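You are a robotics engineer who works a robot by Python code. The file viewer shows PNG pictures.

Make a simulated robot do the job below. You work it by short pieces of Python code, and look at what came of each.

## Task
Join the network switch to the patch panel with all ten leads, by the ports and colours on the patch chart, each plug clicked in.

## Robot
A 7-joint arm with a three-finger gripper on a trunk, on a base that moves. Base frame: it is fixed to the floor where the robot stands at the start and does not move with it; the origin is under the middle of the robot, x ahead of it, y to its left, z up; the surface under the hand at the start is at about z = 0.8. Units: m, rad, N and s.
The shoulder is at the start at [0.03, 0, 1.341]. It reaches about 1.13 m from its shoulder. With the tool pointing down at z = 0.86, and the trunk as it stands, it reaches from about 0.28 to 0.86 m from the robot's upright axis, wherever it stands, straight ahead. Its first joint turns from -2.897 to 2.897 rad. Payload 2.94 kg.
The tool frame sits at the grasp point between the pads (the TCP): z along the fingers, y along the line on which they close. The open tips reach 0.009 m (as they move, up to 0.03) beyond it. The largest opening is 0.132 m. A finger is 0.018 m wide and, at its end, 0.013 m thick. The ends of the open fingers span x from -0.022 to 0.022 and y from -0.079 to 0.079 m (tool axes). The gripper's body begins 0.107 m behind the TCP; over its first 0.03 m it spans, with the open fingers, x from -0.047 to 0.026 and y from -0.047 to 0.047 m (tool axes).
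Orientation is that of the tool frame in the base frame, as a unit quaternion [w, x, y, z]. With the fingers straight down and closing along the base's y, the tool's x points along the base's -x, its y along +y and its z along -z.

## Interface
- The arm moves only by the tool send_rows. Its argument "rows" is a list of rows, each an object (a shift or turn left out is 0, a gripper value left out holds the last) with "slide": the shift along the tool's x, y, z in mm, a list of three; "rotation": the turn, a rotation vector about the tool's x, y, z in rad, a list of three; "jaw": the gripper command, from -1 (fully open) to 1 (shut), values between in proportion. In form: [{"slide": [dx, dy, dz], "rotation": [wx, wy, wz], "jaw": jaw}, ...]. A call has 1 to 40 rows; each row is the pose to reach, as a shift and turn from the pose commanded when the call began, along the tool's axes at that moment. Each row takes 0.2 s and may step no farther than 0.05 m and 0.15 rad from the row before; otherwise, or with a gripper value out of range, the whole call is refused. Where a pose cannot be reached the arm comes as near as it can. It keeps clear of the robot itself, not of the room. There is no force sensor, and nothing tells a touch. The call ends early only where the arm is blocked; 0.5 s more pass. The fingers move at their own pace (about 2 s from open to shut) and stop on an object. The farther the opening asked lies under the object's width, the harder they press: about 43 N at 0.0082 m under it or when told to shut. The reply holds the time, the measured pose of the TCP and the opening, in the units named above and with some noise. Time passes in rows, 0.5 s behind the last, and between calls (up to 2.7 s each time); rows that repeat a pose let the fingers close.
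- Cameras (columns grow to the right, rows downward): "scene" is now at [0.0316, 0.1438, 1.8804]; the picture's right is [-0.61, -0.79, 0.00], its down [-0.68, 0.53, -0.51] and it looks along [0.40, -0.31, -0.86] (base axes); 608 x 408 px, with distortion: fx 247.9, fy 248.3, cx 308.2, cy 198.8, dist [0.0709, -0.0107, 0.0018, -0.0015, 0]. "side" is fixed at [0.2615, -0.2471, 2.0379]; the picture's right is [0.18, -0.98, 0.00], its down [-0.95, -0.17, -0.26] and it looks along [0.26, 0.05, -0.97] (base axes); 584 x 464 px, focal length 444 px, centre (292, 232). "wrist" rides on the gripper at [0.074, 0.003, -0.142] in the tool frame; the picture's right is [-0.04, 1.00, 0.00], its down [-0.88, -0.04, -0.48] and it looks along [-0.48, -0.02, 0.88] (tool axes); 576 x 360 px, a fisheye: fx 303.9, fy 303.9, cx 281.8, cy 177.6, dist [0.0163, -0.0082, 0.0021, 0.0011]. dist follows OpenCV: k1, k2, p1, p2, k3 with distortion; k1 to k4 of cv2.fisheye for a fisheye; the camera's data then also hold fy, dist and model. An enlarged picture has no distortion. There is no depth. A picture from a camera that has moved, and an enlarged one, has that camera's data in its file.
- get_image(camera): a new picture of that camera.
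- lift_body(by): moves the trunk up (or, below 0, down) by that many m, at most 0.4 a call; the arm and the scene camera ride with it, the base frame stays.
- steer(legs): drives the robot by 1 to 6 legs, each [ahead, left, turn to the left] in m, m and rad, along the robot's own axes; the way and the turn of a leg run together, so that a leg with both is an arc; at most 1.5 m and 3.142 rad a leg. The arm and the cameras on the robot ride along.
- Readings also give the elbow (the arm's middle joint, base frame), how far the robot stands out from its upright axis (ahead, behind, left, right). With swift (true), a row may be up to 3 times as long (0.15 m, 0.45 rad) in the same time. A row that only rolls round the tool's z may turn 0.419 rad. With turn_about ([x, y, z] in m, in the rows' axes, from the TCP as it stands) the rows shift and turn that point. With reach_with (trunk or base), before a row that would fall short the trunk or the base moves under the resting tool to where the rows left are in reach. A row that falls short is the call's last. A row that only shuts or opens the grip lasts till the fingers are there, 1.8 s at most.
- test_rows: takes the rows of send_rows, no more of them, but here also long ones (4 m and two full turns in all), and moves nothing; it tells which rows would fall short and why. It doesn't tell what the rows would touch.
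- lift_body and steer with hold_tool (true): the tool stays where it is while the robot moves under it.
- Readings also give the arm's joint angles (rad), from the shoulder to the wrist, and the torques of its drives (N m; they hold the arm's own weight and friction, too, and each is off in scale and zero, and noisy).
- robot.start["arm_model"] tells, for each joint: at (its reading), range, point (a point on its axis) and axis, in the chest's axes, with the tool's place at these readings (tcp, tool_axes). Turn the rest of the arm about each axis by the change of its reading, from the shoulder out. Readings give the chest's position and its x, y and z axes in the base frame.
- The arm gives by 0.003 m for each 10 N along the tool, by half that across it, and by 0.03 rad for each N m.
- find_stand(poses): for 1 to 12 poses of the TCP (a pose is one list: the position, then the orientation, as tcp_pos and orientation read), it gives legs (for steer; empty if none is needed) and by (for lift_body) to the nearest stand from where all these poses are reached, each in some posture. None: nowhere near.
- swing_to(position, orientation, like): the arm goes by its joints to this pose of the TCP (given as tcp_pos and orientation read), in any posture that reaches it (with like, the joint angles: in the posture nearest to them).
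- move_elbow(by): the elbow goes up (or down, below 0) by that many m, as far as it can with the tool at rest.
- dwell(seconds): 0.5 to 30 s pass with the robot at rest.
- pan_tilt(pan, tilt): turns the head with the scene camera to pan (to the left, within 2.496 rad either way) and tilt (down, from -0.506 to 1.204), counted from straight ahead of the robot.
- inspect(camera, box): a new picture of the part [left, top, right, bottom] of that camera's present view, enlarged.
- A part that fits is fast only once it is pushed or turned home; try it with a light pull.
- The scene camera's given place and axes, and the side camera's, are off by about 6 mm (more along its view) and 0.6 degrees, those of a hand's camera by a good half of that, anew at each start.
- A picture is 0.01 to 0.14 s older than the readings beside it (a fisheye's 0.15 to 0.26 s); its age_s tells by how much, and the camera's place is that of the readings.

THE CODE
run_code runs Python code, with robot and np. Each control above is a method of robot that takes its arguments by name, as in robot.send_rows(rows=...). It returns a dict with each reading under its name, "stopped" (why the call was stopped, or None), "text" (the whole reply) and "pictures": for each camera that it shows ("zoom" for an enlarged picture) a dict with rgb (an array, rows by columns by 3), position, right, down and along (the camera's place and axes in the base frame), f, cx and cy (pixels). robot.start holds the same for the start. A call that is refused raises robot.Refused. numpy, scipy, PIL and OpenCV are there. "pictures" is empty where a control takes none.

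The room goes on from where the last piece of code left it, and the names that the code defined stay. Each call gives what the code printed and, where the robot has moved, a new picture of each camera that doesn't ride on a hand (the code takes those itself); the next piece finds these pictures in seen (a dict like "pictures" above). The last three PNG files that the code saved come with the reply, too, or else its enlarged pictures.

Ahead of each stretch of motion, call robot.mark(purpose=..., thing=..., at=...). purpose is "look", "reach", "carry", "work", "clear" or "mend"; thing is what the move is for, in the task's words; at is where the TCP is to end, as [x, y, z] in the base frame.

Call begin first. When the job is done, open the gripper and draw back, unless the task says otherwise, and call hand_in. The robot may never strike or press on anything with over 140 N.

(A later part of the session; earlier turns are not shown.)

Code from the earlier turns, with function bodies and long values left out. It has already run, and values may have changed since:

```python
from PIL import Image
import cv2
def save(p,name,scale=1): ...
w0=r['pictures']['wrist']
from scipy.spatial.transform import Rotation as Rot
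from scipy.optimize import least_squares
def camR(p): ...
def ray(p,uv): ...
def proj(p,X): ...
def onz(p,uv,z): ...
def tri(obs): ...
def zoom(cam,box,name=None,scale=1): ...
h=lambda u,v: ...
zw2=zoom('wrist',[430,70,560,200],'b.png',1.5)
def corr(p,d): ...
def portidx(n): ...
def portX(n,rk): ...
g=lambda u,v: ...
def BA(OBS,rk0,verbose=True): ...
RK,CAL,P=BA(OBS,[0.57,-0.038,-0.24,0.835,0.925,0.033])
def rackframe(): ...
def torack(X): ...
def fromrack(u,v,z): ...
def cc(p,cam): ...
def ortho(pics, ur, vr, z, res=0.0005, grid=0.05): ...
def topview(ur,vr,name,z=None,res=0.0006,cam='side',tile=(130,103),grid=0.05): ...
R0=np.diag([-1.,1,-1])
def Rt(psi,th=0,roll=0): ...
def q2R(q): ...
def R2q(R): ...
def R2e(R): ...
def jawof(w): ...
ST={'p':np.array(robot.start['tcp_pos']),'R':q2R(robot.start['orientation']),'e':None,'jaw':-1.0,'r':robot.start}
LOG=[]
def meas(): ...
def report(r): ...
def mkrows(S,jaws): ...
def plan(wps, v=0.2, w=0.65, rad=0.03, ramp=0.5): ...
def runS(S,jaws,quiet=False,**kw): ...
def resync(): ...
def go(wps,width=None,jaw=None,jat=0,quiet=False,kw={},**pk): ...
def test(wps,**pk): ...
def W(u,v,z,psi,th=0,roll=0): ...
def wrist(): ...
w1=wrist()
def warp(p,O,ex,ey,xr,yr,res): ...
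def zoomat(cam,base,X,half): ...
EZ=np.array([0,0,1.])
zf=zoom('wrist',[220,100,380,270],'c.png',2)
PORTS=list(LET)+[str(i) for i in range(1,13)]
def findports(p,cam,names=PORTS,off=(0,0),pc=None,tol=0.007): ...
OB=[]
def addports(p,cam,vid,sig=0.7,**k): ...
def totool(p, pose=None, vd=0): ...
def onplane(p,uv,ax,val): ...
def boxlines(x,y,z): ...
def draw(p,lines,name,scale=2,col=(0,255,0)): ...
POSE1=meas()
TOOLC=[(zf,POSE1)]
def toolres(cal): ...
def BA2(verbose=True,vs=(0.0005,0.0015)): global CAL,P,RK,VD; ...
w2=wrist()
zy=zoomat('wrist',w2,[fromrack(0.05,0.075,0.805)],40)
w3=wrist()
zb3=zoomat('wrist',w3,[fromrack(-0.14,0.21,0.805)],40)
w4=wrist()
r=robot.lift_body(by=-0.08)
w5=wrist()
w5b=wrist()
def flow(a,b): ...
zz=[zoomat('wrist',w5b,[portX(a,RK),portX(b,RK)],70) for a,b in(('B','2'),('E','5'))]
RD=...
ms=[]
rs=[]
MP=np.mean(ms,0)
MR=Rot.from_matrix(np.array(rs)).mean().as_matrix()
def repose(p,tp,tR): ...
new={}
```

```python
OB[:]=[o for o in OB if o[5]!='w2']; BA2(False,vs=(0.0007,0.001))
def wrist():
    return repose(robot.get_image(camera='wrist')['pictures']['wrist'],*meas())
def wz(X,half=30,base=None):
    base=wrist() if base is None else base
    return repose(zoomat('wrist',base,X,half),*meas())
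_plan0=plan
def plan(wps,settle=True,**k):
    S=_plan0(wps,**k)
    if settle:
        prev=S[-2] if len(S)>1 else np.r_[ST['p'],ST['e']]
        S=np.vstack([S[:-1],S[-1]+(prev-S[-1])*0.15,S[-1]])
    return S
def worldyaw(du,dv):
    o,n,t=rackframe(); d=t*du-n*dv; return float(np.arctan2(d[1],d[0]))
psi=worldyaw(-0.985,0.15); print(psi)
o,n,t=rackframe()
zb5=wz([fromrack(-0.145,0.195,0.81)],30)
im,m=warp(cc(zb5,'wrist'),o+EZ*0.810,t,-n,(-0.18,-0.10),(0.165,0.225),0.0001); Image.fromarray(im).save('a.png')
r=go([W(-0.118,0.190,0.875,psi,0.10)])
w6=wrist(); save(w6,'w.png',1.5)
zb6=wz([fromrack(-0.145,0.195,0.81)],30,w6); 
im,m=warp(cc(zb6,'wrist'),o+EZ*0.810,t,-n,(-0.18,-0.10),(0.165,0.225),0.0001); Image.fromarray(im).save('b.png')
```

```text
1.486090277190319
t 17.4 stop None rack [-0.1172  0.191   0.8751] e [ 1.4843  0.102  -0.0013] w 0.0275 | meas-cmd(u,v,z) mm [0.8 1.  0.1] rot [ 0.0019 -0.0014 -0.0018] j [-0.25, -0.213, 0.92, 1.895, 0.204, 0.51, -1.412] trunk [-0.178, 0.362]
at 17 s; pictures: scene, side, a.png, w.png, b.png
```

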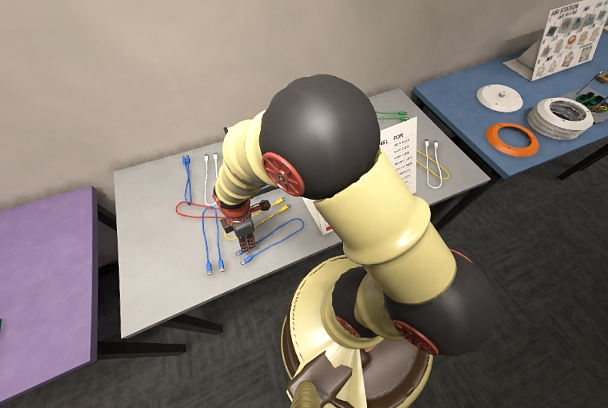

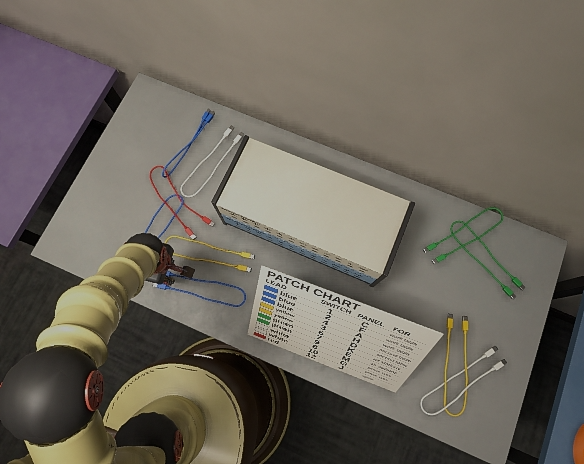

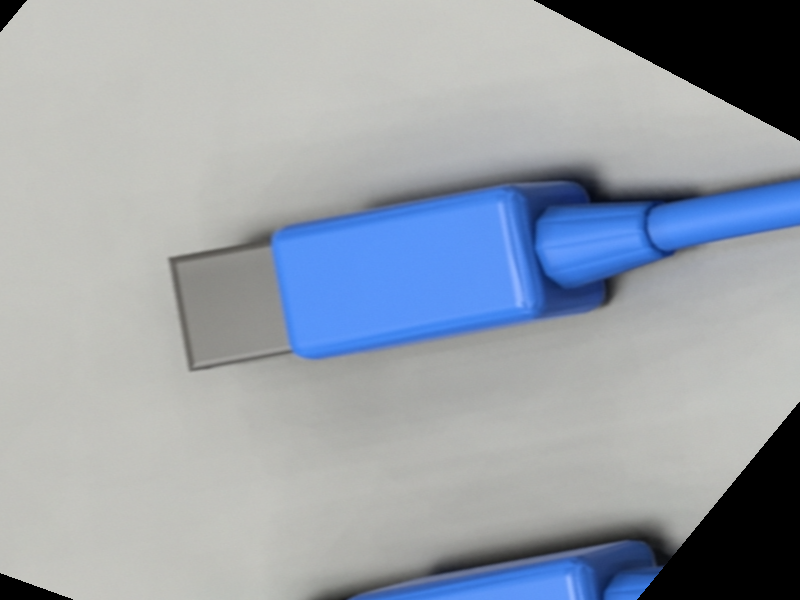

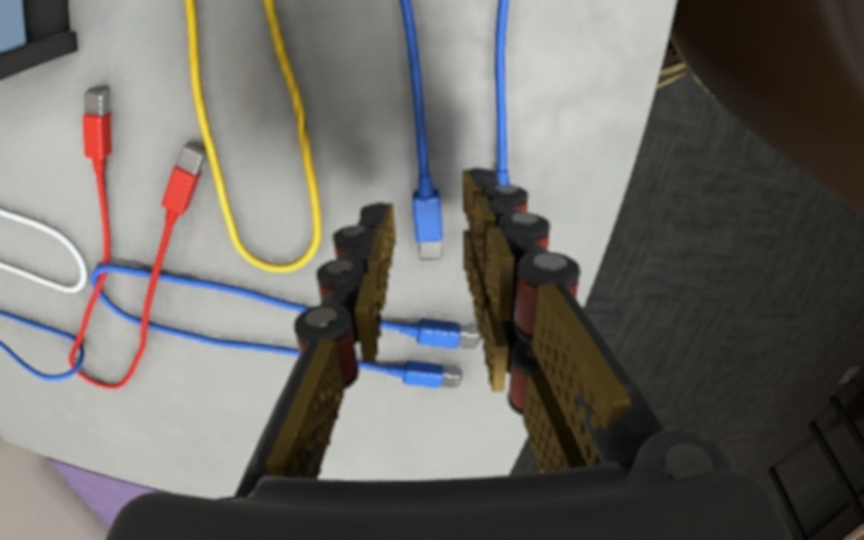

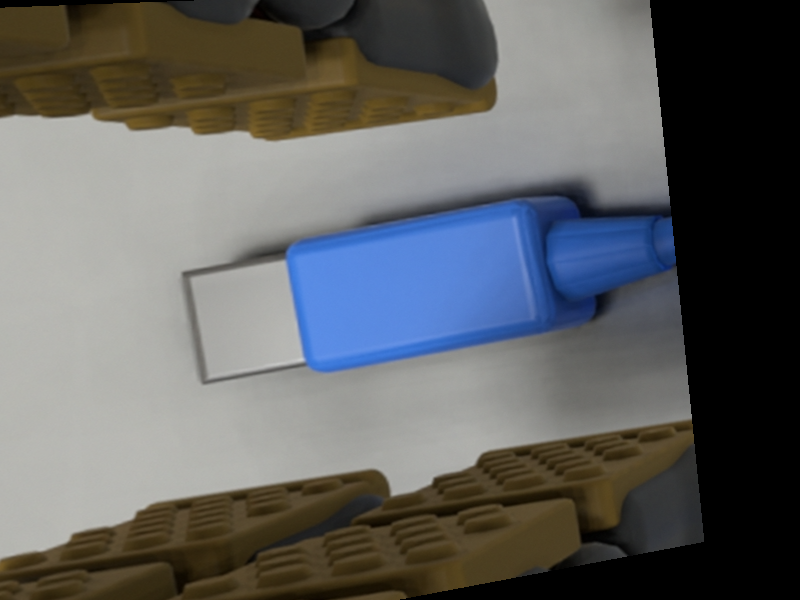

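```python
from scipy.spatial import ConvexHull
from scipy.ndimage import map_coordinates, gaussian_filter
DIM=dict(L=0.025,Wb=0.0069,Hb=0.0053,r=0.0015,Lt=0.0112,Wt=0.0058,Ht=0.004,Lc=0.0013,c=0.0013)
def plugR(e): return Rot.from_euler('ZYX',[e[0],-e[1],e[2]]).as_matrix() # yaw, nose-up pitch, roll
_sph=np.array([[np.cos(a)*np.cos(b),np.sin(a)*np.cos(b),np.sin(b)] for b in np.linspace(-1.5,1.5,9) for a in np.linspace(0,2*np.pi,16,endpoint=False)])
def plugpts(D):
    r=D['r']; cs=np.array([[x,y,z] for x in(-D['L']+r,-r) for y in(-D['Wb']+r,D['Wb']-r) for z in(-D['Hb']+r,D['Hb']-r)])
    body=(cs[:,None]+r*_sph[None]).reshape(-1,3)
    tip=np.array([[x,sy*(D['Wt']-k),sz*(D['Ht']-k)] for x,k in((0,0),(D['Lt'],0),(D['Lt']+D['Lc'],D['c'])) for sy in(-1,1) for sz in(-1,1)])
    a=np.linspace(0,2*np.pi,12,endpoint=False)
    boot=np.array([[x,rr*np.cos(b),rr*np.sin(b)] for x,rr in((-D['L'],0.0045),(-D['L']-0.012,0.003)) for b in a])
    return body,tip,boot
def outline(p,X,R,D,step=5):
    parts=[proj(p,X+q@R.T) for q in plugpts(D)]; hulls=[ConvexHull(q) for q in parts]
    c=R.T@(np.array(p['position'])-X); out=[]
    for k in(0,1):
        v=hulls[k].vertices; q=parts[k][v]; q2=np.roll(q,-1,0); ln=np.linalg.norm(q2-q,axis=1); cum=np.r_[0,np.cumsum(ln)]
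        s=np.arange(step/2,cum[-1],step); i=np.searchsorted(cum,s)-1; f=(s-cum[i])/ln[i]
        pt=q[i]+(q2[i]-q[i])*f[:,None]; d=(q2[i]-q[i])/ln[i][:,None]; nn=np.c_[d[:,1],-d[:,0]]
        keep=np.ones(len(pt),bool)
        ins=lambda hh,m:(pt@hh.equations[:,:2].T+hh.equations[:,2]).max(1)<m
        if k==0:
            if c[0]<-D['L']: keep&=~ins(hulls[2],4)
            if c[0]>0: keep&=~ins(hulls[1],3)
        else: keep&=~ins(hulls[0],4)
        for j in np.where(keep)[0]: out.append((k,v[i[j]],v[(i[j]+1)%len(v)],f[j],pt[j],nn[j]))
    return out
def prep(p,sig=1.0):
    if 'lab' not in p: p['lab']=gaussian_filter(cv2.cvtColor(p['rgb'].astype(np.float32)/255,cv2.COLOR_RGB2LAB),(sig,sig,0))
    return p['lab']
def edges(p,ol,rng,white=False):
    lab=prep(p); s=np.arange(-rng,rng+0.01,0.5); pt=np.array([o[4] for o in ol]); nn=np.array([o[5] for o in ol]); k=np.array([o[0] for o in ol])
    xy=pt[:,None]+nn[:,None]*s[None,:,None]-0.5
    val=np.stack([map_coordinates(lab[...,c],[xy[...,1],xy[...,0]],order=1,mode='nearest') for c in range(3)],-1)
    g=np.gradient(val,axis=1)*2
    wl=np.where(k==0,1.0 if white else 0.1,1.0)[:,None]
    mag=np.sqrt((wl*g[...,0])**2+g[...,1]**2+g[...,2]**2)
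    j=np.argmax(mag*np.exp(-0.5*(s/(rng*0.7))**2),1); m=mag[np.arange(len(j)),j]
    return pt+nn*s[j][:,None],np.clip(m/3,0,1)
def fitplug(pics,x0,sd,D=None,dims=(),white=False,rngs=(2.0,1.2,0.8,0.5,0.4),frame=np.eye(3),excl=None):
    # x = X(3), yaw, pitch, roll ; sd = prior sigmas
    D=dict(DIM if D is None else D); x0=np.array(x0,float); x=np.r_[x0,[D[k] for k in dims]]
    for rg in rngs:
        data=[]
        for p in pics:
            mm=p['f']/abs((x[:3]-p['position'])@np.array(p['along']))*1e-3
            ol=outline(p,x[:3],frame@plugR(x[3:6]),D,max(2,mm*0.6)); e,w_=edges(p,ol,max(2,rg*mm),white)
            if excl is not None: w_=w_*excl(p,ol,e)
            data.append((p,np.array([o[0] for o in ol]),np.array([o[1] for o in ol]),np.array([o[2] for o in ol]),np.array([o[3] for o in ol]),np.array([o[5] for o in ol]),e,w_,mm))
        def res(x):
            for k,v in zip(dims,x[6:]): D[k]=v
            b,t_,_=plugpts(D); R=frame@plugR(x[3:6]); r=[]
            for p,k,i,j,f,nn,e,w_,mm in data:
                al=np.vstack([b,t_]); off=k*len(b); Q=al[i+off]*(1-f[:,None])+al[j+off]*f[:,None]
                d=((proj(p,x[:3]+Q@R.T)-e)*nn).sum(1)/mm/0.25
                sc=max(1.0,rg*2); r.append(w_*sc*np.sign(d)*np.sqrt(np.log1p((d/sc)**2)))
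            r.append((x[:6]-x0)/np.array(sd)); r.append((x[6:]-[DIM[k] for k in dims])/0.002)
            return np.concatenate(r)
        s=least_squares(res,x,x_scale=np.r_[[1e-3]*3,[0.03]*3,[1e-3]*len(dims)],max_nfev=30); x=s.x; res(x)
    return x[:6],D,float(np.sqrt(np.mean(s.fun**2)))
def overlay(p,x,D=None,frame=np.eye(3),size=420,marg=1.5,extra=()):
    ol=outline(p,np.array(x[:3]),frame@plugR(x[3:6]),D or DIM,3); pt=np.array([o[4] for o in ol])
    al=np.vstack([pt]+[proj(p,e) for e in extra]); c=(al.min(0)+al.max(0))/2; hw=(al.max(0)-al.min(0)).max()/2*marg; s=size/(2*hw)
    M=np.array([[s,0,-(c[0]-hw-0.5)*s-0.5],[0,s,-(c[1]-hw-0.5)*s-0.5]]); im=cv2.warpAffine(p['rgb'].astype(np.uint8),M,(size,size),flags=cv2.INTER_CUBIC)
    for q in pt[::2]: cv2.circle(im,tuple(np.round(((q-c+hw)*s-0.5)*16).astype(int)),14,(255,0,255),-1,cv2.LINE_AA,4)
    for e in extra: cv2.polylines(im,[np.round(((proj(p,e)-c+hw)*s-0.5)*16).astype(np.int32)],True,(0,255,0),1,cv2.LINE_AA,4)
    return im
def strip(ims,name): Image.fromarray(np.hstack(ims)).save(name)
x0=np.r_[fromrack(-0.1505,0.1955,0.8047),psi+0.02,0,0]
c6=cc(zb6,'wrist'); c5=cc(zb5,'wrist'); c3=cc(repose(zb3,RD['w3'][0],q2R(RD['w3'][1])),'wrist')
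ims=[]
for c in(c6,c5,c3):
    x,D,e=fitplug([c],x0,[.01,.01,1e-5,.2,1e-4,1e-4],dims=('L','Wb','Hb','Lt','Wt')); print(torack(x[:3]),x[3:],{k:round(v*1e3,2) for k,v in D.items()},e); ims.append(overlay(c,x,D))
strip(ims,'a.png')
```

```text
[-0.1506  0.196   0.8047] [ 1.5195 -0.      0.    ] {'L': np.float64(24.95), 'Wb': np.float64(6.83), 'Hb': np.float64(6.15), 'r': 1.5, 'Lt': np.float64(10.13), 'Wt': np.float64(5.26), 'Ht': 4.0, 'Lc': 1.3, 'c': 1.3} 0.16189772103401537
[-0.1525  0.1946  0.8047] [ 1.5141 -0.     -0.    ] {'L': np.float64(25.72), 'Wb': np.float64(6.83), 'Hb': np.float64(5.59), 'r': 1.5, 'Lt': np.float64(10.72), 'Wt': np.float64(5.78), 'Ht': 4.0, 'Lc': 1.3, 'c': 1.3} 0.14346922002179313
[-0.1509  0.1946  0.8047] [ 1.5163 -0.     -0.    ] {'L': np.float64(25.0), 'Wb': np.float64(6.77), 'Hb': np.float64(6.04), 'r': 1.5, 'Lt': np.float64(11.0), 'Wt': np.float64(5.2), 'Ht': 4.0, 'Lc': 1.3, 'c': 1.3} 0.1204253754130799
at 17 s; pictures: a.png
```

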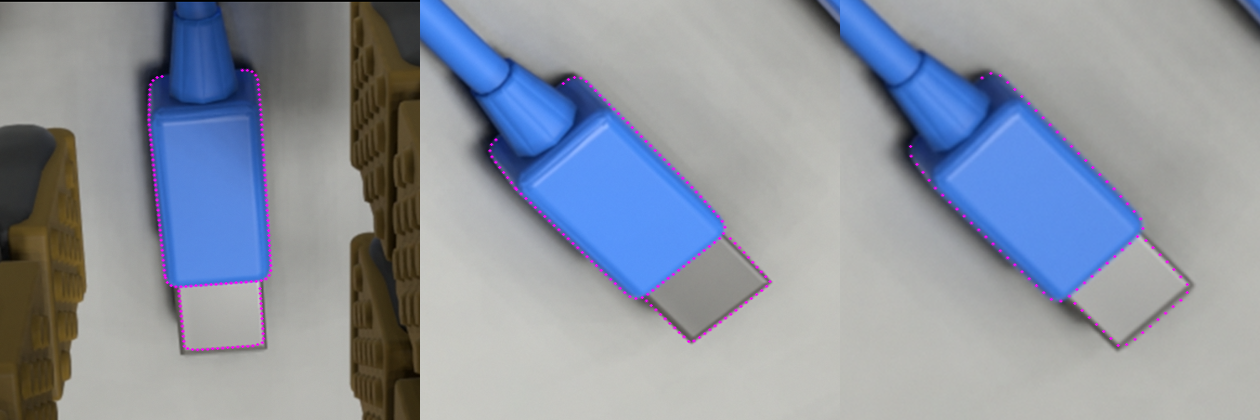

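```python
def edges(p,ol,rng,white=False):
    lab=prep(p); s=np.arange(-rng,rng+0.01,0.5); pt=np.array([o[4] for o in ol]); nn=np.array([o[5] for o in ol]); k=np.array([o[0] for o in ol])
    xy=pt[:,None]+nn[:,None]*s[None,:,None]-0.5
    val=np.stack([map_coordinates(lab[...,c],[xy[...,1],xy[...,0]],order=1,mode='nearest') for c in range(3)],-1)
    g=np.gradient(val,axis=1)*2; ch=np.hypot(g[...,1],g[...,2])
    body=np.sqrt(np.maximum(-g[...,0],0)**2+ch**2) if white else ch
    mag=np.where((k==0)[:,None],body,np.maximum(g[...,0],0))
    j=np.argmax(mag*np.exp(-0.5*(s/(rng*0.7))**2),1); m=mag[np.arange(len(j)),j]
    return pt+nn*s[j][:,None],np.clip(m/3,0,1)
DIM.update(L=0.0253,Wb=0.00685,Hb=0.0057,Lt=0.0108,Wt=0.0058)
ims=[]
cy=cc(repose(zy,RD['w2'][0],q2R(RD['w2'][1])),'wrist')
zq=cc(wz([fromrack(-0.10,0.012,0.805)],28,w6),'wrist'); zq2=cc(wz([fromrack(-0.221,0.215,0.805)],22,w6),'wrist')
for c,xx in[(c6,x0),(cy,np.r_[fromrack(0.0625,0.093,0.8047),worldyaw(1,-0.13),0,0]),(zq,np.r_[fromrack(-0.0905,0.012,0.8047),worldyaw(1,0.13),0,0]),(zq2,np.r_[fromrack(-0.2215,0.2225,0.8047),worldyaw(-0.08,1),0,0])]:
    x,D,e=fitplug([c],xx,[.01,.01,1e-5,.2,1e-4,1e-4],rngs=(4,3,2,1))
    x,D,e=fitplug([c],x,[.01,.01,1e-5,.2,1e-4,1e-4],dims=('L','Wb','Hb','Lt','Wt','Ht','Lc'),rngs=(1,.7,.5,.4)); print(torack(x[:3]),x[3:],{k:round(float(v*1e3),2) for k,v in D.items()},e); ims.append(overlay(c,x,D,size=360))
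strip(ims,'a.png')
# height by triangulation
def bestpic(pics,X):
    sc=[]
    for p in pics:
        uv=proj(p,X)[0]; H,Wd=p['rgb'].shape[:2]; sc.append(min(uv[0],uv[1],Wd-uv[0],H-uv[1])-(1e3 if p['f']<600 else 0))
    return pics[int(np.argmax(sc))]
def recal(p,old,cam): return cc(corr(p,-old),cam)
w0z=cc(repose(zw2,RD['w0'][0],q2R(RD['w0'][1])),'wrist')
for pics in([c6,w0z],[c5,w0z],[c3,w0z],[c6,c3],[c6,c5],[c6,c5,c3,w0z]):
    x,D,e=fitplug(pics,x0,[.01,.01,.01,.2,1e-4,1e-4],rngs=(5,4,3,2,1.5,1)); print(torack(x[:3]),x[3:],e)
```

```text
[-0.1509  0.196   0.8047] [ 1.5146 -0.     -0.    ] {'L': 25.39, 'Wb': 6.84, 'Hb': 5.7, 'r': 1.5, 'Lt': 10.74, 'Wt': 5.83, 'Ht': 4.37, 'Lc': 0.94, 'c': 1.3} 0.1945714888109364
[0.061  0.0948 0.8047] [-1.625 -0.     0.   ] {'L': 25.34, 'Wb': 6.69, 'Hb': 6.1, 'r': 1.5, 'Lt': 10.74, 'Wt': 6.23, 'Ht': 4.16, 'Lc': 2.74, 'c': 1.3} 0.16938281921311651
[-0.0886  0.0137  0.8047] [-1.997 -0.     0.   ] {'L': 25.26, 'Wb': 6.69, 'Hb': 5.73, 'r': 1.5, 'Lt': 11.34, 'Wt': 6.0, 'Ht': 4.2, 'Lc': 1.98, 'c': 1.3} 0.29890124084682307
[-0.218   0.2218  0.8047] [ 2.8529  0.     -0.    ] {'L': 25.38, 'Wb': 6.62, 'Hb': 5.83, 'r': 1.5, 'Lt': 11.13, 'Wt': 7.73, 'Ht': 2.61, 'Lc': 1.81, 'c': 1.3} 0.2817179536778217
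[-0.148   0.1953  0.8094] [ 1.5104 -0.     -0.    ] 0.9739505595780783
[-0.1518  0.1945  0.8055] [ 1.5151  0.     -0.    ] 0.33900359373196143
[-0.149   0.1944  0.8081] [ 1.5142 -0.     -0.    ] 0.49447633792660745
[-0.1486  0.1947  0.8086] [ 1.4919 -0.     -0.    ] 1.5129722587963488
[-0.1466  0.1943  0.8117] [ 1.4933 -0.     -0.    ] 1.5833262566100341
[-0.1482  0.1943  0.8095] [ 1.5086 -0.     -0.    ] 1.1738575673212341
at 17 s; pictures: a.png
```

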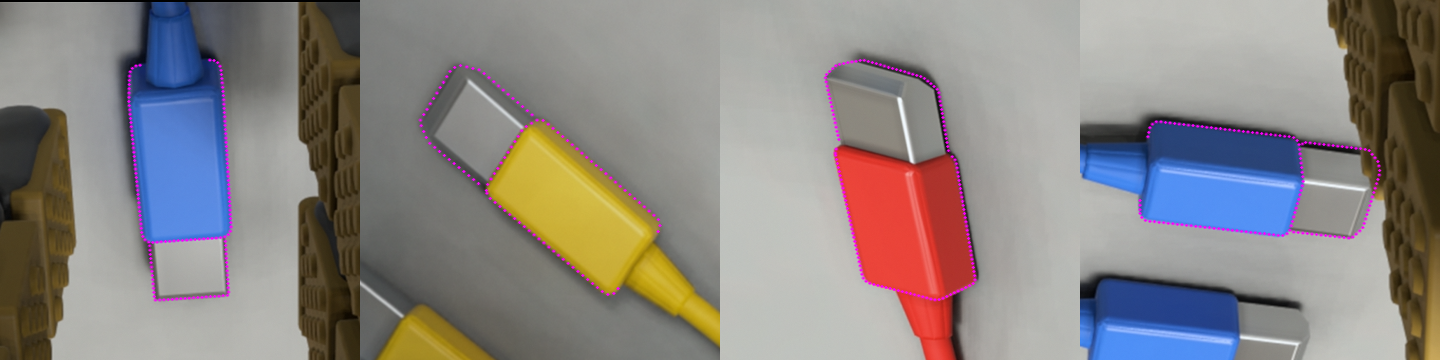

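```python
DIM.update(L=0.0254,Wb=0.0068,Hb=0.0057,Lt=0.0108,Wt=0.00585,Ht=0.0042,Lc=0.002,c=0.0014); ZT=0.800
zh3=zoom('scene',[200,175,290,260]); tp,tR=meas()
L=boxlines((-.026,.026),(-.047,.047),(-.107,-.16))+boxlines((-.047,-.026),(-.02,.02),(-.107,-.155))
draw(cc(zh3,'scene'),[(tp+tR@a,tp+tR@b) for a,b in L],'a.png')
save(zh3,'b.png',2)
```

```text
at 17 s; pictures: a.png, b.png
```

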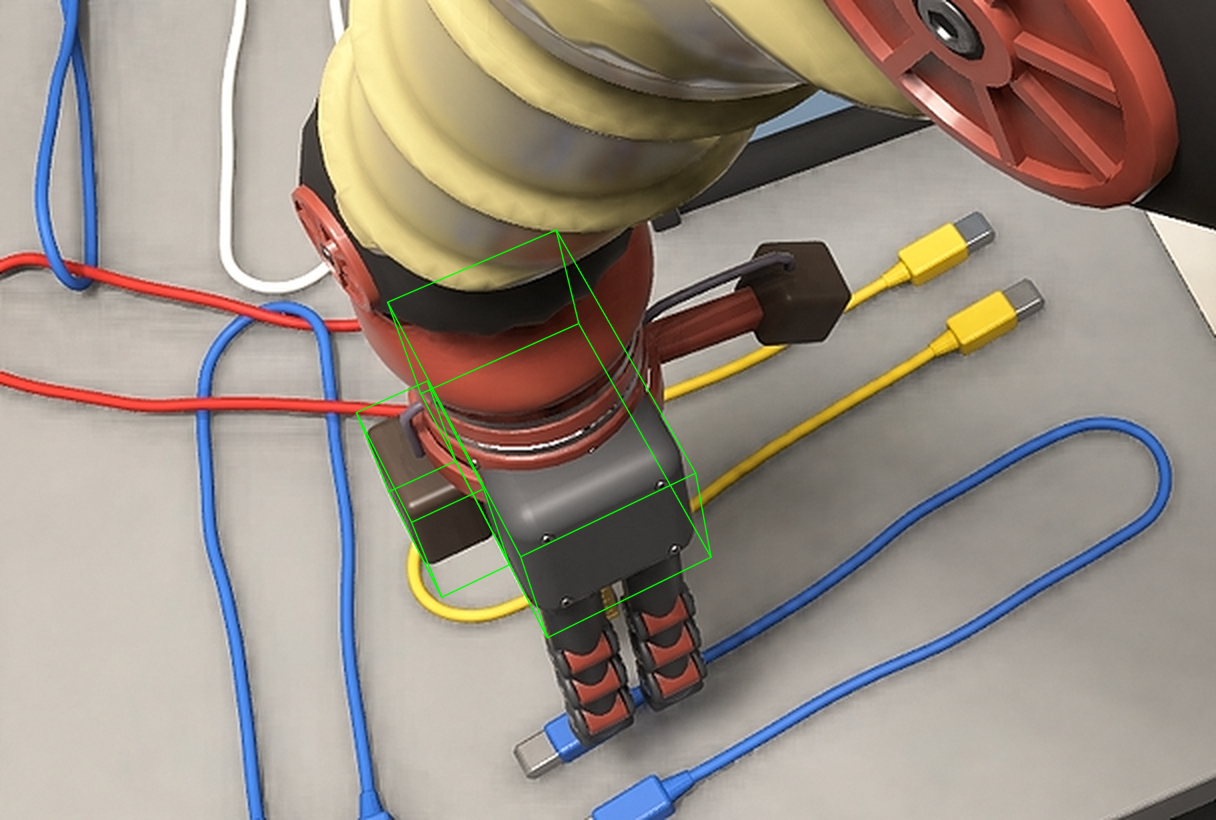

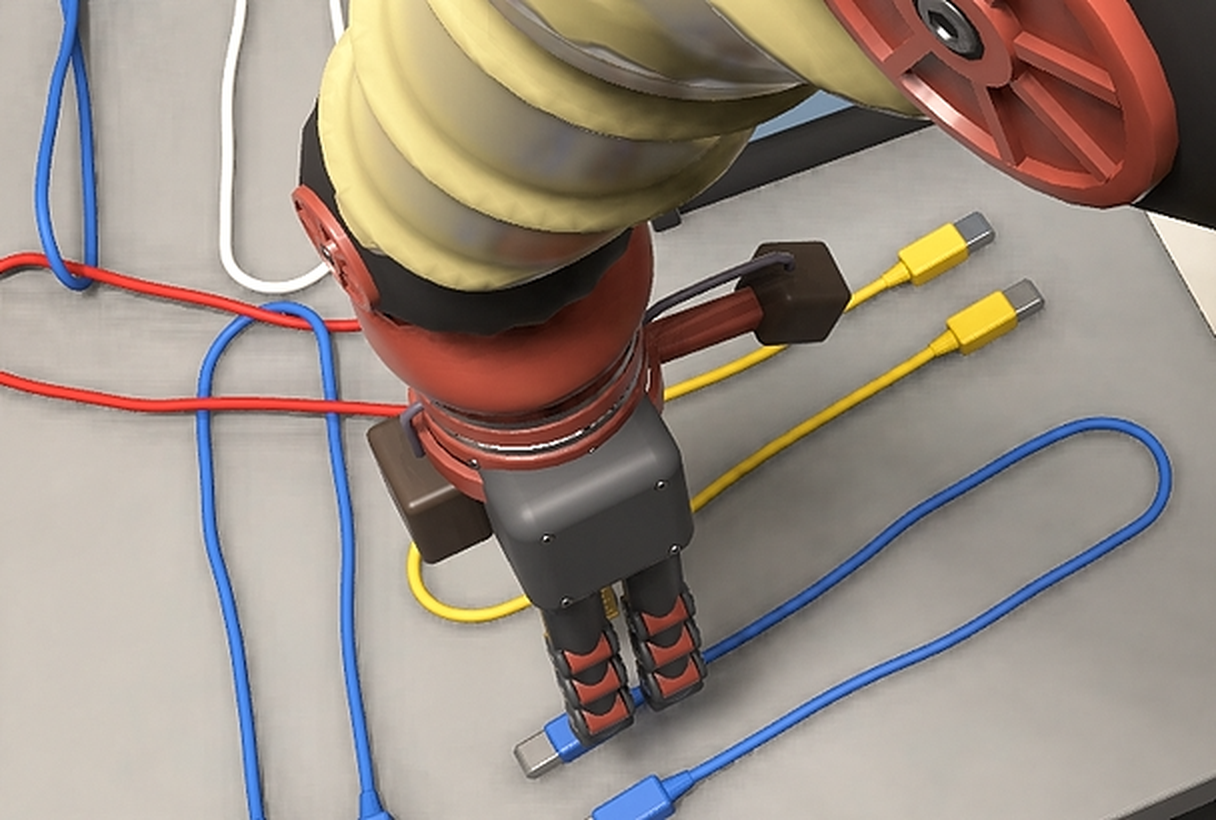

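```python
ZP=ZT+0.0057; SG=0.024
def grasp_pose(x,cfg,th=0.06,s=None,clear=0.0008):
    s=SG if s is None else s
    psi=x[3]+(0 if cfg=='A' else np.pi); tt=th if cfg=='A' else -th
    psi+=2*np.pi*np.round((ST['e'][0]-psi)/(2*np.pi))
    R=Rt(psi,tt); d=np.array([np.cos(x[3]),np.sin(x[3]),0])
    z=ZT+clear+0.0303*np.cos(th)+0.022*abs(np.sin(th))
    G=np.array(x[:3])-d*s; k=(z-ZP)/np.cos(th)
    return np.r_[G-R[:,2]*k,psi,tt,0]
def bias():
    p,R=meas(); e=R2e(R)-ST['e']; e[0]=(e[0]+np.pi)%(2*np.pi)-np.pi; return np.r_[p-ST['p'],e]
def grip(jaw,n=1):
    S=np.array([np.r_[ST['p'],ST['e']]]*n); return runS(S,[jaw]*n)
x,D,e=fitplug([c6],np.r_[fromrack(-0.1505,0.1957,ZP),1.515,0,0],[.01,.01,1e-5,.2,1e-4,1e-4]); print(torack(x[:3]),x[3:],e)
XG=x; g=grasp_pose(x,'A'); b=bias(); print(g,b)
robot.mark(purpose='reach',thing='blue lead',at=[float(v) for v in g[:3]])
g=g-b*0.7
r=go([g+[0,0,0.015,0,0,0],g],v=0.08,rad=0.01)
PG0=meas()
zc=cc(wz([x[:3]],36),'wrist'); x1,D,e=fitplug([zc],x,[.01,.01,1e-5,.2,1e-4,1e-4]); print(torack(x1[:3]),x1[3:],e,'tool',PG0[1].T@(x1[:3]-PG0[0]))
print(r['joint torques'])
save(zc,'a.png',1.5)
```

```text
[-0.1502  0.1959  0.8057] [ 1.514 -0.     0.   ] 0.2875705051345771
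[0.402  0.1301 0.8324 1.514  0.06   0.    ] [-0.0012 -0.0006  0.0001 -0.0018  0.002  -0.0013]
t 18.9 stop None rack [-0.1257  0.1897  0.8325] e [1.5157 0.0621 0.0045] w 0.0275 | meas-cmd(u,v,z) mm [-0.1 -1.   0.2] rot [0.0037 0.0035 0.0005] j [-0.293, -0.119, 0.962, 1.845, 0.147, 0.435, -1.354] trunk [-0.178, 0.362]
[-0.1508  0.1942  0.8057] [ 1.5135 -0.     -0.    ] 0.294383494760169 tool [-0.0238 -0.0002  0.0283]
[0.13, -10.57, -25.55, -9.03, 0.2, -0.02, -0.22]
at 19 s; pictures: scene, side, a.png
```

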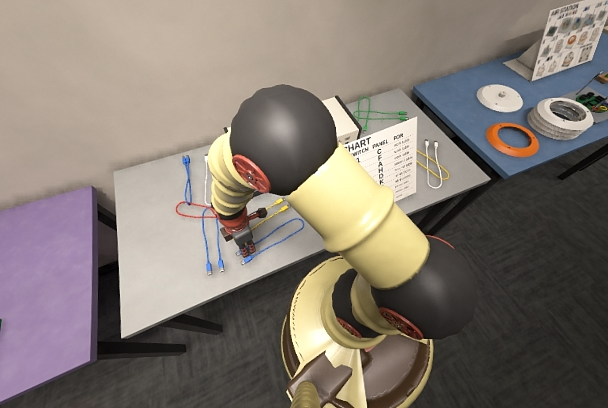

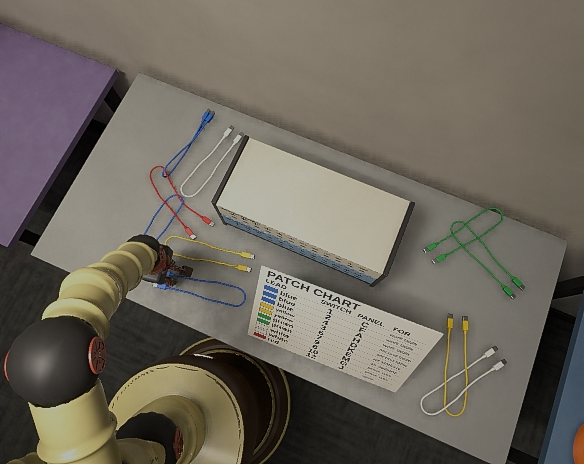

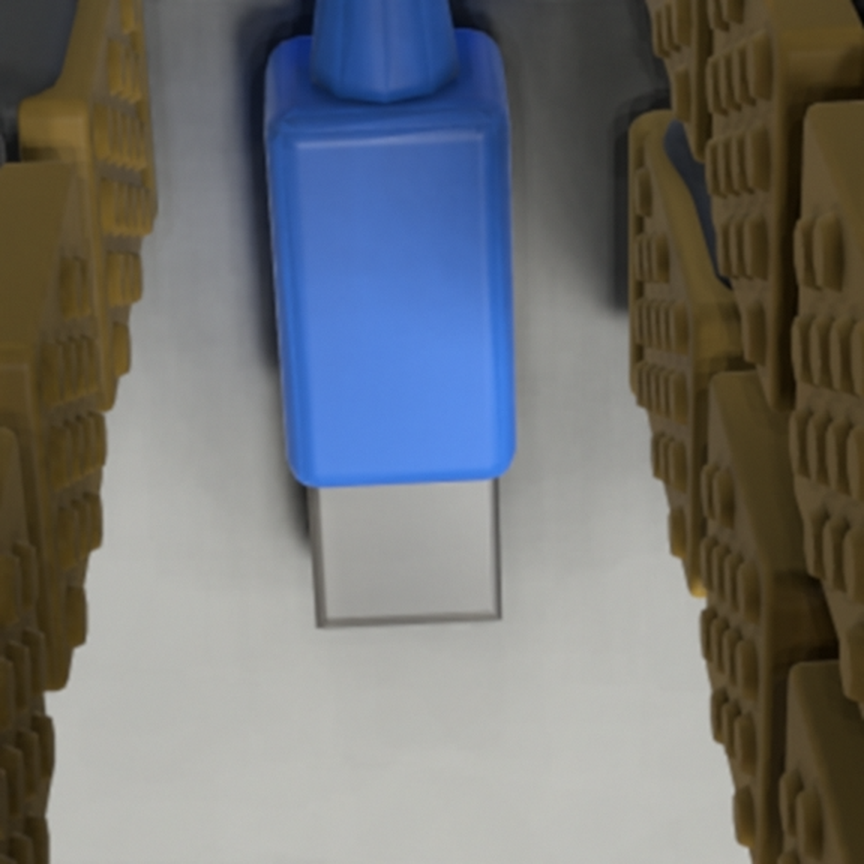

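```python
r=grip(1.0); print(r['joint torques'])
def toolpic(p):
    q=cc(p,'wrist'); tp,tR=p['tp'],p['tR']; q.pop('lab',None)
    q['position']=tR.T@(q['position']-tp)
    for k in('right','down','along'): q[k]=tR.T@q[k]
    return q
def inhand(x0,white=False,sd=(.004,.003,1e-5,.2,1e-4,1e-4),half=40,**k):
    # pose in the tool frame; angles relative to frame R0 (plug along -x of the tool at yaw 0)
    tp,tR=meas(); z=wz([tp+tR@(np.array(x0[:3])+R0@plugR(x0[3:6])@[-0.006,0,0])],half); q=toolpic(z)
    x,D,e=fitplug([q],x0,sd,white=white,frame=R0,**k); return x,e,q
xh0=np.r_[PG0[1].T@(x1[:3]-PG0[0]),0,-0.06,0]
xh,e,q=inhand(xh0,rngs=(3,2,1.2,.8,.5)); print(xh,e)
strip([overlay(q,xh,frame=R0,size=600,marg=1.8),cv2.resize(q['rgb'].astype(np.uint8),(600,600))],'a.png')
z=zoom('scene',[225,215,285,275],'b.png',1.5)
```

```text
t 20.3 stop None rack [-0.1264  0.1903  0.8321] e [1.5158 0.0607 0.0059] w 0.0141 | meas-cmd(u,v,z) mm [-0.8 -0.3 -0.2] rot [0.0024 0.0049 0.0005] j [-0.295, -0.115, 0.962, 1.843, 0.145, 0.435, -1.353] trunk [-0.178, 0.362]
[-0.11, -11.49, -26.05, -8.81, 0.09, -0.06, -0.18]
[-0.0249 -0.0002  0.0283 -0.0124 -0.06    0.    ] 0.5327939725638274
at 20 s; pictures: scene, side, a.png, b.png
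```

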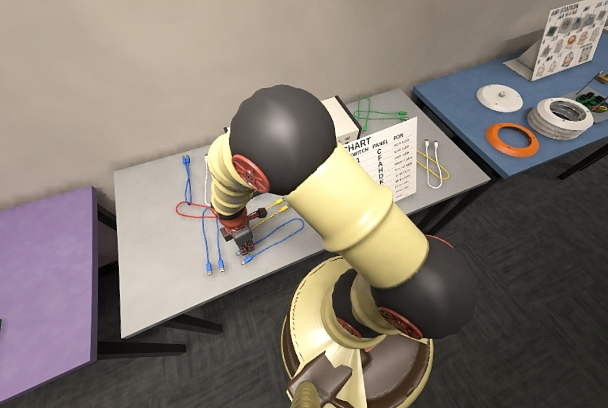

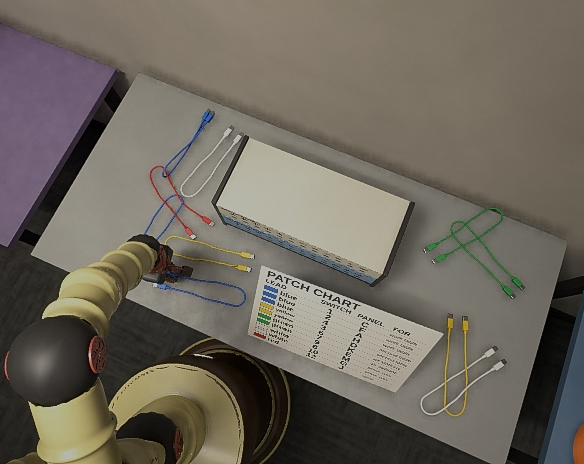

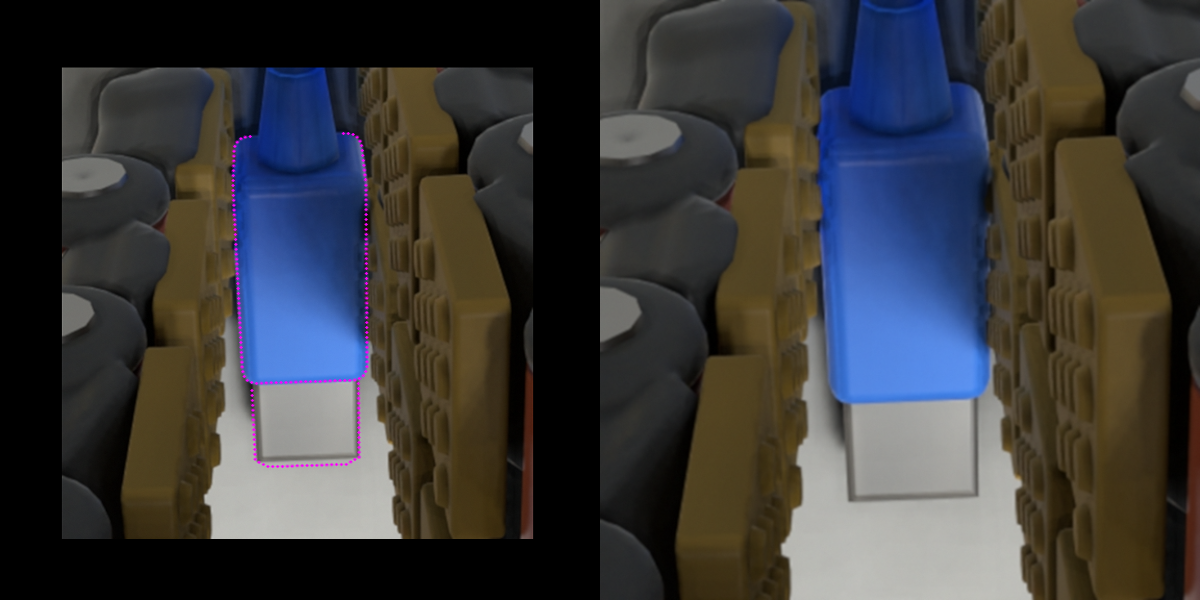

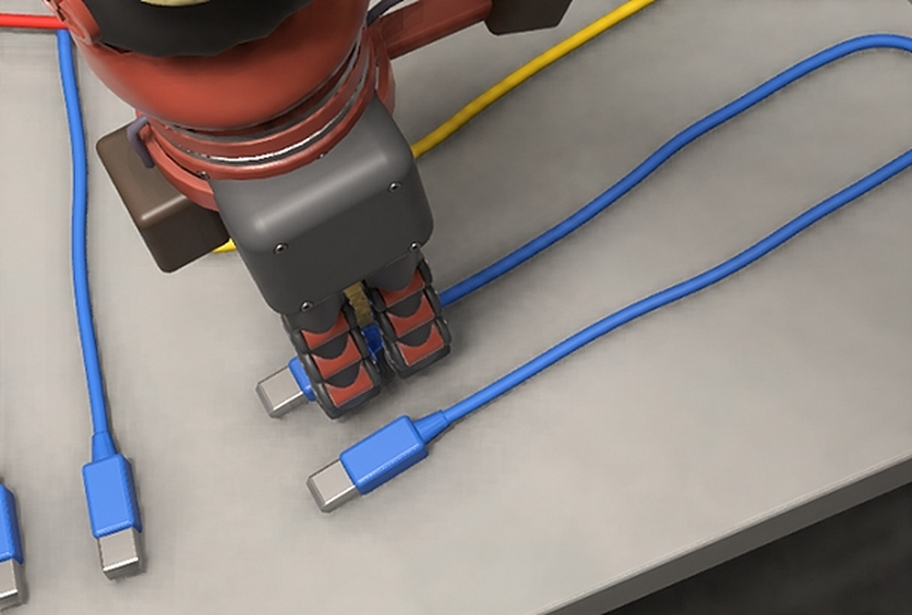

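```python
DIM.update(Lt=0.0107,Lc=0.0013,c=0.0013)
def tool_for(port,xh,gap,du=0,dz=0,dyaw=0,dpitch=0):
    # gap: distance of the plug body's front from the face
    o,n,t=rackframe(); X=portX(port,RK)-n*gap+t*du+EZ*dz
    Rp=plugR([RK[2]+dyaw,dpitch,0]); R=Rp@(R0@plugR(xh[3:6])).T; e=R2e(R)
    e[0]+=2*np.pi*np.round((PSIREF-e[0])/(2*np.pi))
    return np.r_[X-R@xh[:3],e]
PSIREF=RK[2]
g=tool_for('4',xh,0.019); print(torack(g[:3]),g[3:])
cur=np.r_[ST['p'],ST['e']]
wps=[cur+[0,0,0.035,0,0,0],W(-0.05,0.14,0.885,0.65,0.06),W(0.03,0.075,0.885,g[3],0.06),g]
test(wps)
robot.mark(purpose='carry',thing='blue lead',at=[float(v) for v in g[:3]])
r=go(wps,v=0.15)
w7=wrist(); save(w7,'w.png',1.5)
xh2,e,q=inhand(xh,half=45); print(xh2,e)
strip([overlay(q,xh2,frame=R0,size=600,marg=1.8),cv2.resize(q['rgb'].astype(np.uint8),(600,600))],'a.png')
```

```text
[0.0962 0.0456 0.8844] [-0.2235  0.06   -0.0007]
every row is in reach
t 24.7 stop None rack [0.096  0.0445 0.8827] e [-0.2266  0.0583  0.0006] w 0.0141 | meas-cmd(u,v,z) mm [-0.2 -1.  -1.7] rot [ 0.0017  0.0013 -0.0031] j [0.257, -0.014, 0.81, 1.731, 0.007, 0.552, -0.035] trunk [-0.178, 0.362]
[-0.025  -0.0004  0.0283 -0.0197 -0.06    0.    ] 0.26707253456225083
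at 25 s; pictures: scene, side, w.png, a.png
```

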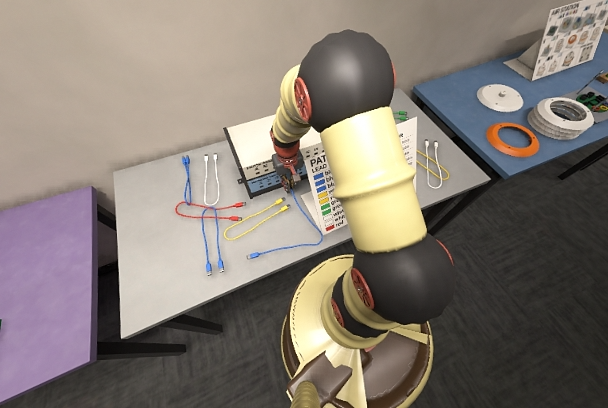

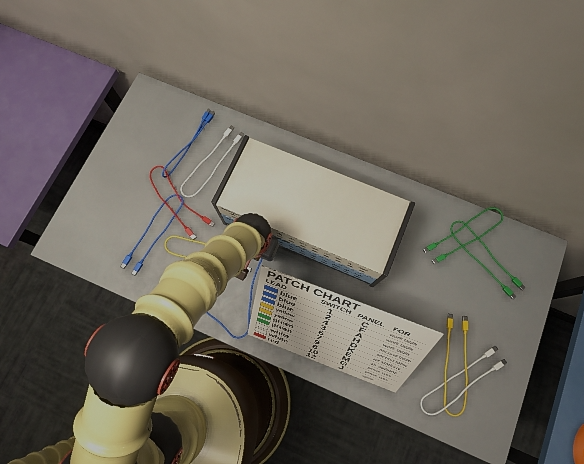

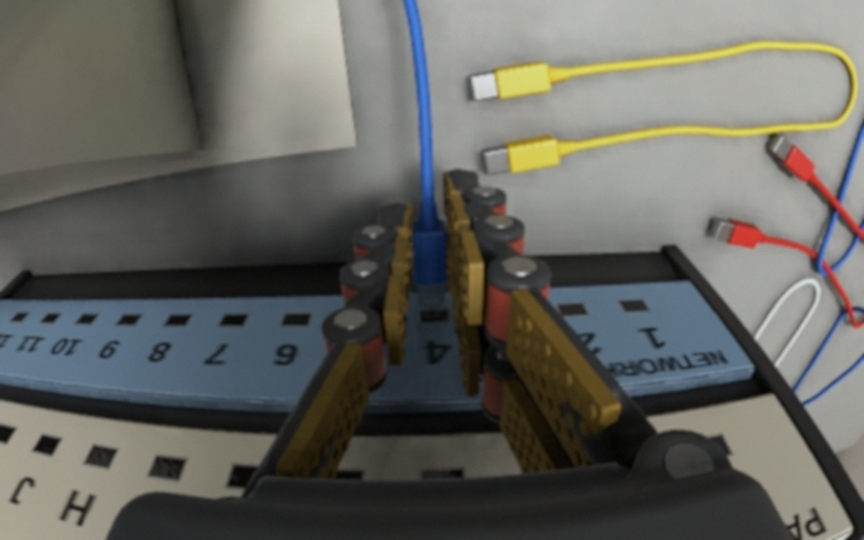

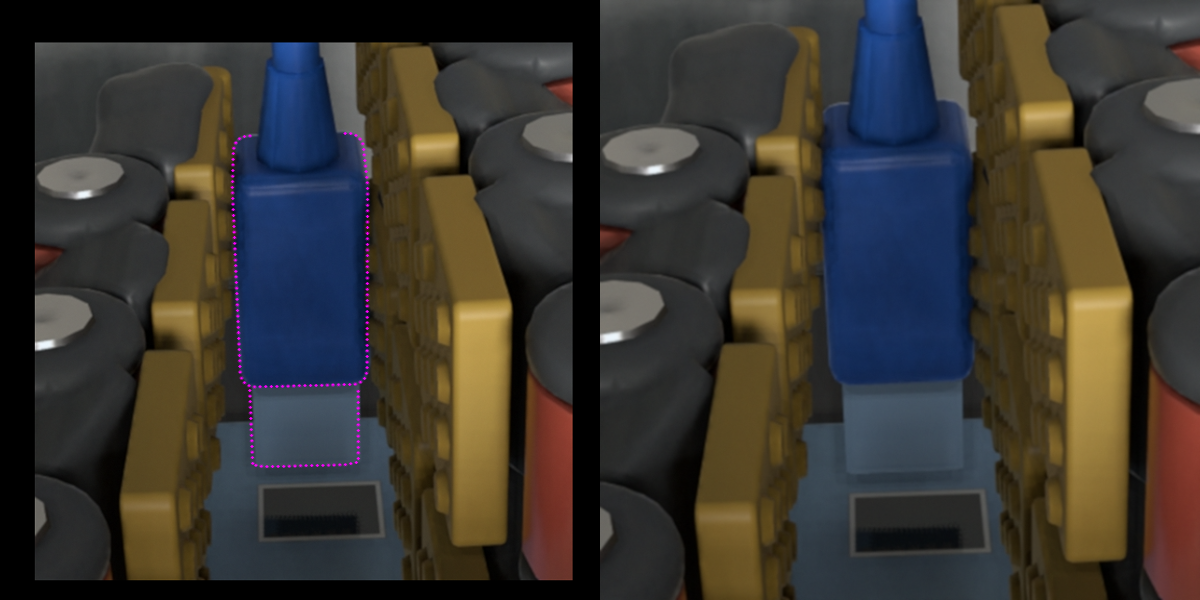

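```python
def portpics(groups,base=None,half=48):
    base=wrist() if base is None else base
    return [wz([portX(a,RK) for a in g],half,base) for g in groups]
def locate(zs,names=PORTS,vid=None,verbose=True,sp=0.003,sr=0.004):
    # per-view camera correction from the ports in view
    d=np.zeros(6); obs=[]
    for it in range(2):
        obs=[]
        for z in zs:
            f=findports(z,'wrist',names,pc=corr(z,CAL['wrist']+d)); obs+=[(z,k,uv) for k,uv in f.items()]
        def res(d): return np.r_[np.concatenate([(proj(corr(z,CAL['wrist']+d),portX(k,RK))[0]-uv)/0.7 for z,k,uv in obs]),d/np.r_[[sp]*3,[sr]*3]]
        s=least_squares(res,d,x_scale=1e-3,loss='soft_l1',f_scale=2); d=s.x
    if verbose: print('ports',[k for _,k,_ in obs],'d',d,'rms',round(float(np.sqrt(np.mean(s.fun**2))),2))
    if vid: 
        for z,k,uv in obs: OB.append(('wrist',z,k,uv,0.8,vid))
    return d,obs
def truepose(z,d):
    a=corr(z,CAL['wrist']); b=corr(z,CAL['wrist']+d); dR=camR(b).T@camR(a)
    return b['position']+dR@(z['tp']-a['position']),dR@z['tR']
def plugworld(pose,xh):
    tp,tR=pose; X=tp+tR@xh[:3]; R=tR@R0@plugR(xh[3:6]); e=Rot.from_matrix(R).as_euler('ZYX'); return X,R,np.array([e[0],-e[1],e[2]])
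def misfit(port,pose,xh,verbose=True):
    X,R,e=plugworld(pose,xh); tip=X+R@[0.012,0,0]; dl=torack(tip)-torack(portX(port,RK)); dy=(e[0]-RK[2]+np.pi)%(2*np.pi)-np.pi
    if verbose: print('nose vs port (u,v,z) mm',np.round(dl*1e3,2),'yaw %.4f pitch %.4f roll %.4f'%(dy,e[1],e[2]))
    return dl,dy,e
zs7=portpics([('4',),('1','2'),('6','7'),('8','10'),('G','H')],w7)
d,obs=locate(zs7,vid='w7')
misfit('4',meas(),xh2); misfit('4',truepose(zs7[0],d),xh2)
BA2(vs=(0.0007,0.0012))
d,obs=locate(zs7)
xh2,e,q=inhand(xh,half=45); print(xh2,e)
misfit('4',meas(),xh2); misfit('4',truepose(zs7[0],d),xh2)
z=zoom('scene',[260,140,340,225],'b.png',2)
z=zoom('wrist',[0,0,260,190],'a.png',1.5)
```

```text
ports ['1', '6', '7', '9', '10', 'H'] d [-0.0018 -0.0011 -0.0002 -0.0003 -0.0012 -0.0003] rms 0.35
nose vs port (u,v,z) mm [ 0.11  5.96 -1.74] yaw -0.0104 pitch -0.0017 roll 0.0017
nose vs port (u,v,z) mm [ 1.6   7.12 -2.19] yaw -0.0101 pitch -0.0020 roll 0.0030
rms 0.3475570304530146 rk [ 0.5595 -0.0358 -0.2353  0.8569  0.9419  0.032 ] 0.03205 sd [0.0009 0.0006 0.0021 0.0018 0.0017 0.0001]
wrist [-0.0038 -0.0004  0.0008  0.0017 -0.0022 -0.0039] sd [0.0003 0.0005 0.0015 0.0009 0.0013 0.0019] [-0.1535 -0.1753 -0.3029]
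side [-0.0049  0.0005 -0.0029  0.0032  0.0015 -0.0045] scene [ 0.0008  0.0005  0.01   -0.0036  0.003   0.0067]
c0 [ 0.      0.      0.0001 -0.0001  0.0001  0.0002]
w0 [0.0001 0.0002 0.0001 0.     0.     0.0004]
w1 [ 0.      0.0008  0.0005 -0.0001  0.0007 -0.0004]
w3 [ 0.0001  0.0008 -0.0013  0.0004 -0.      0.0005]
w4 [-0.0001 -0.      0.0003  0.     -0.     -0.0001]
w5 [ 0.0001 -0.0004  0.0004  0.0003 -0.0004 -0.0003]
w7 [-0.001  -0.0009 -0.0001 -0.0003 -0.0002 -0.0004]
ports ['1', '6', '7', '9', '10', 'H'] d [-0.0014 -0.0008 -0.0003 -0.0011 -0.0019 -0.0003] rms 0.36
[-0.0249 -0.0004  0.0283 -0.0187 -0.06    0.    ] 0.27218222055953284
nose vs port (u,v,z) mm [ 0.64  6.65 -1.05] yaw -0.0099 pitch -0.0017 roll 0.0017
nose vs port (u,v,z) mm [ 1.59  7.68 -1.36] yaw -0.0092 pitch -0.0028 roll 0.0034
at 25 s; pictures: b.png, a.png
```

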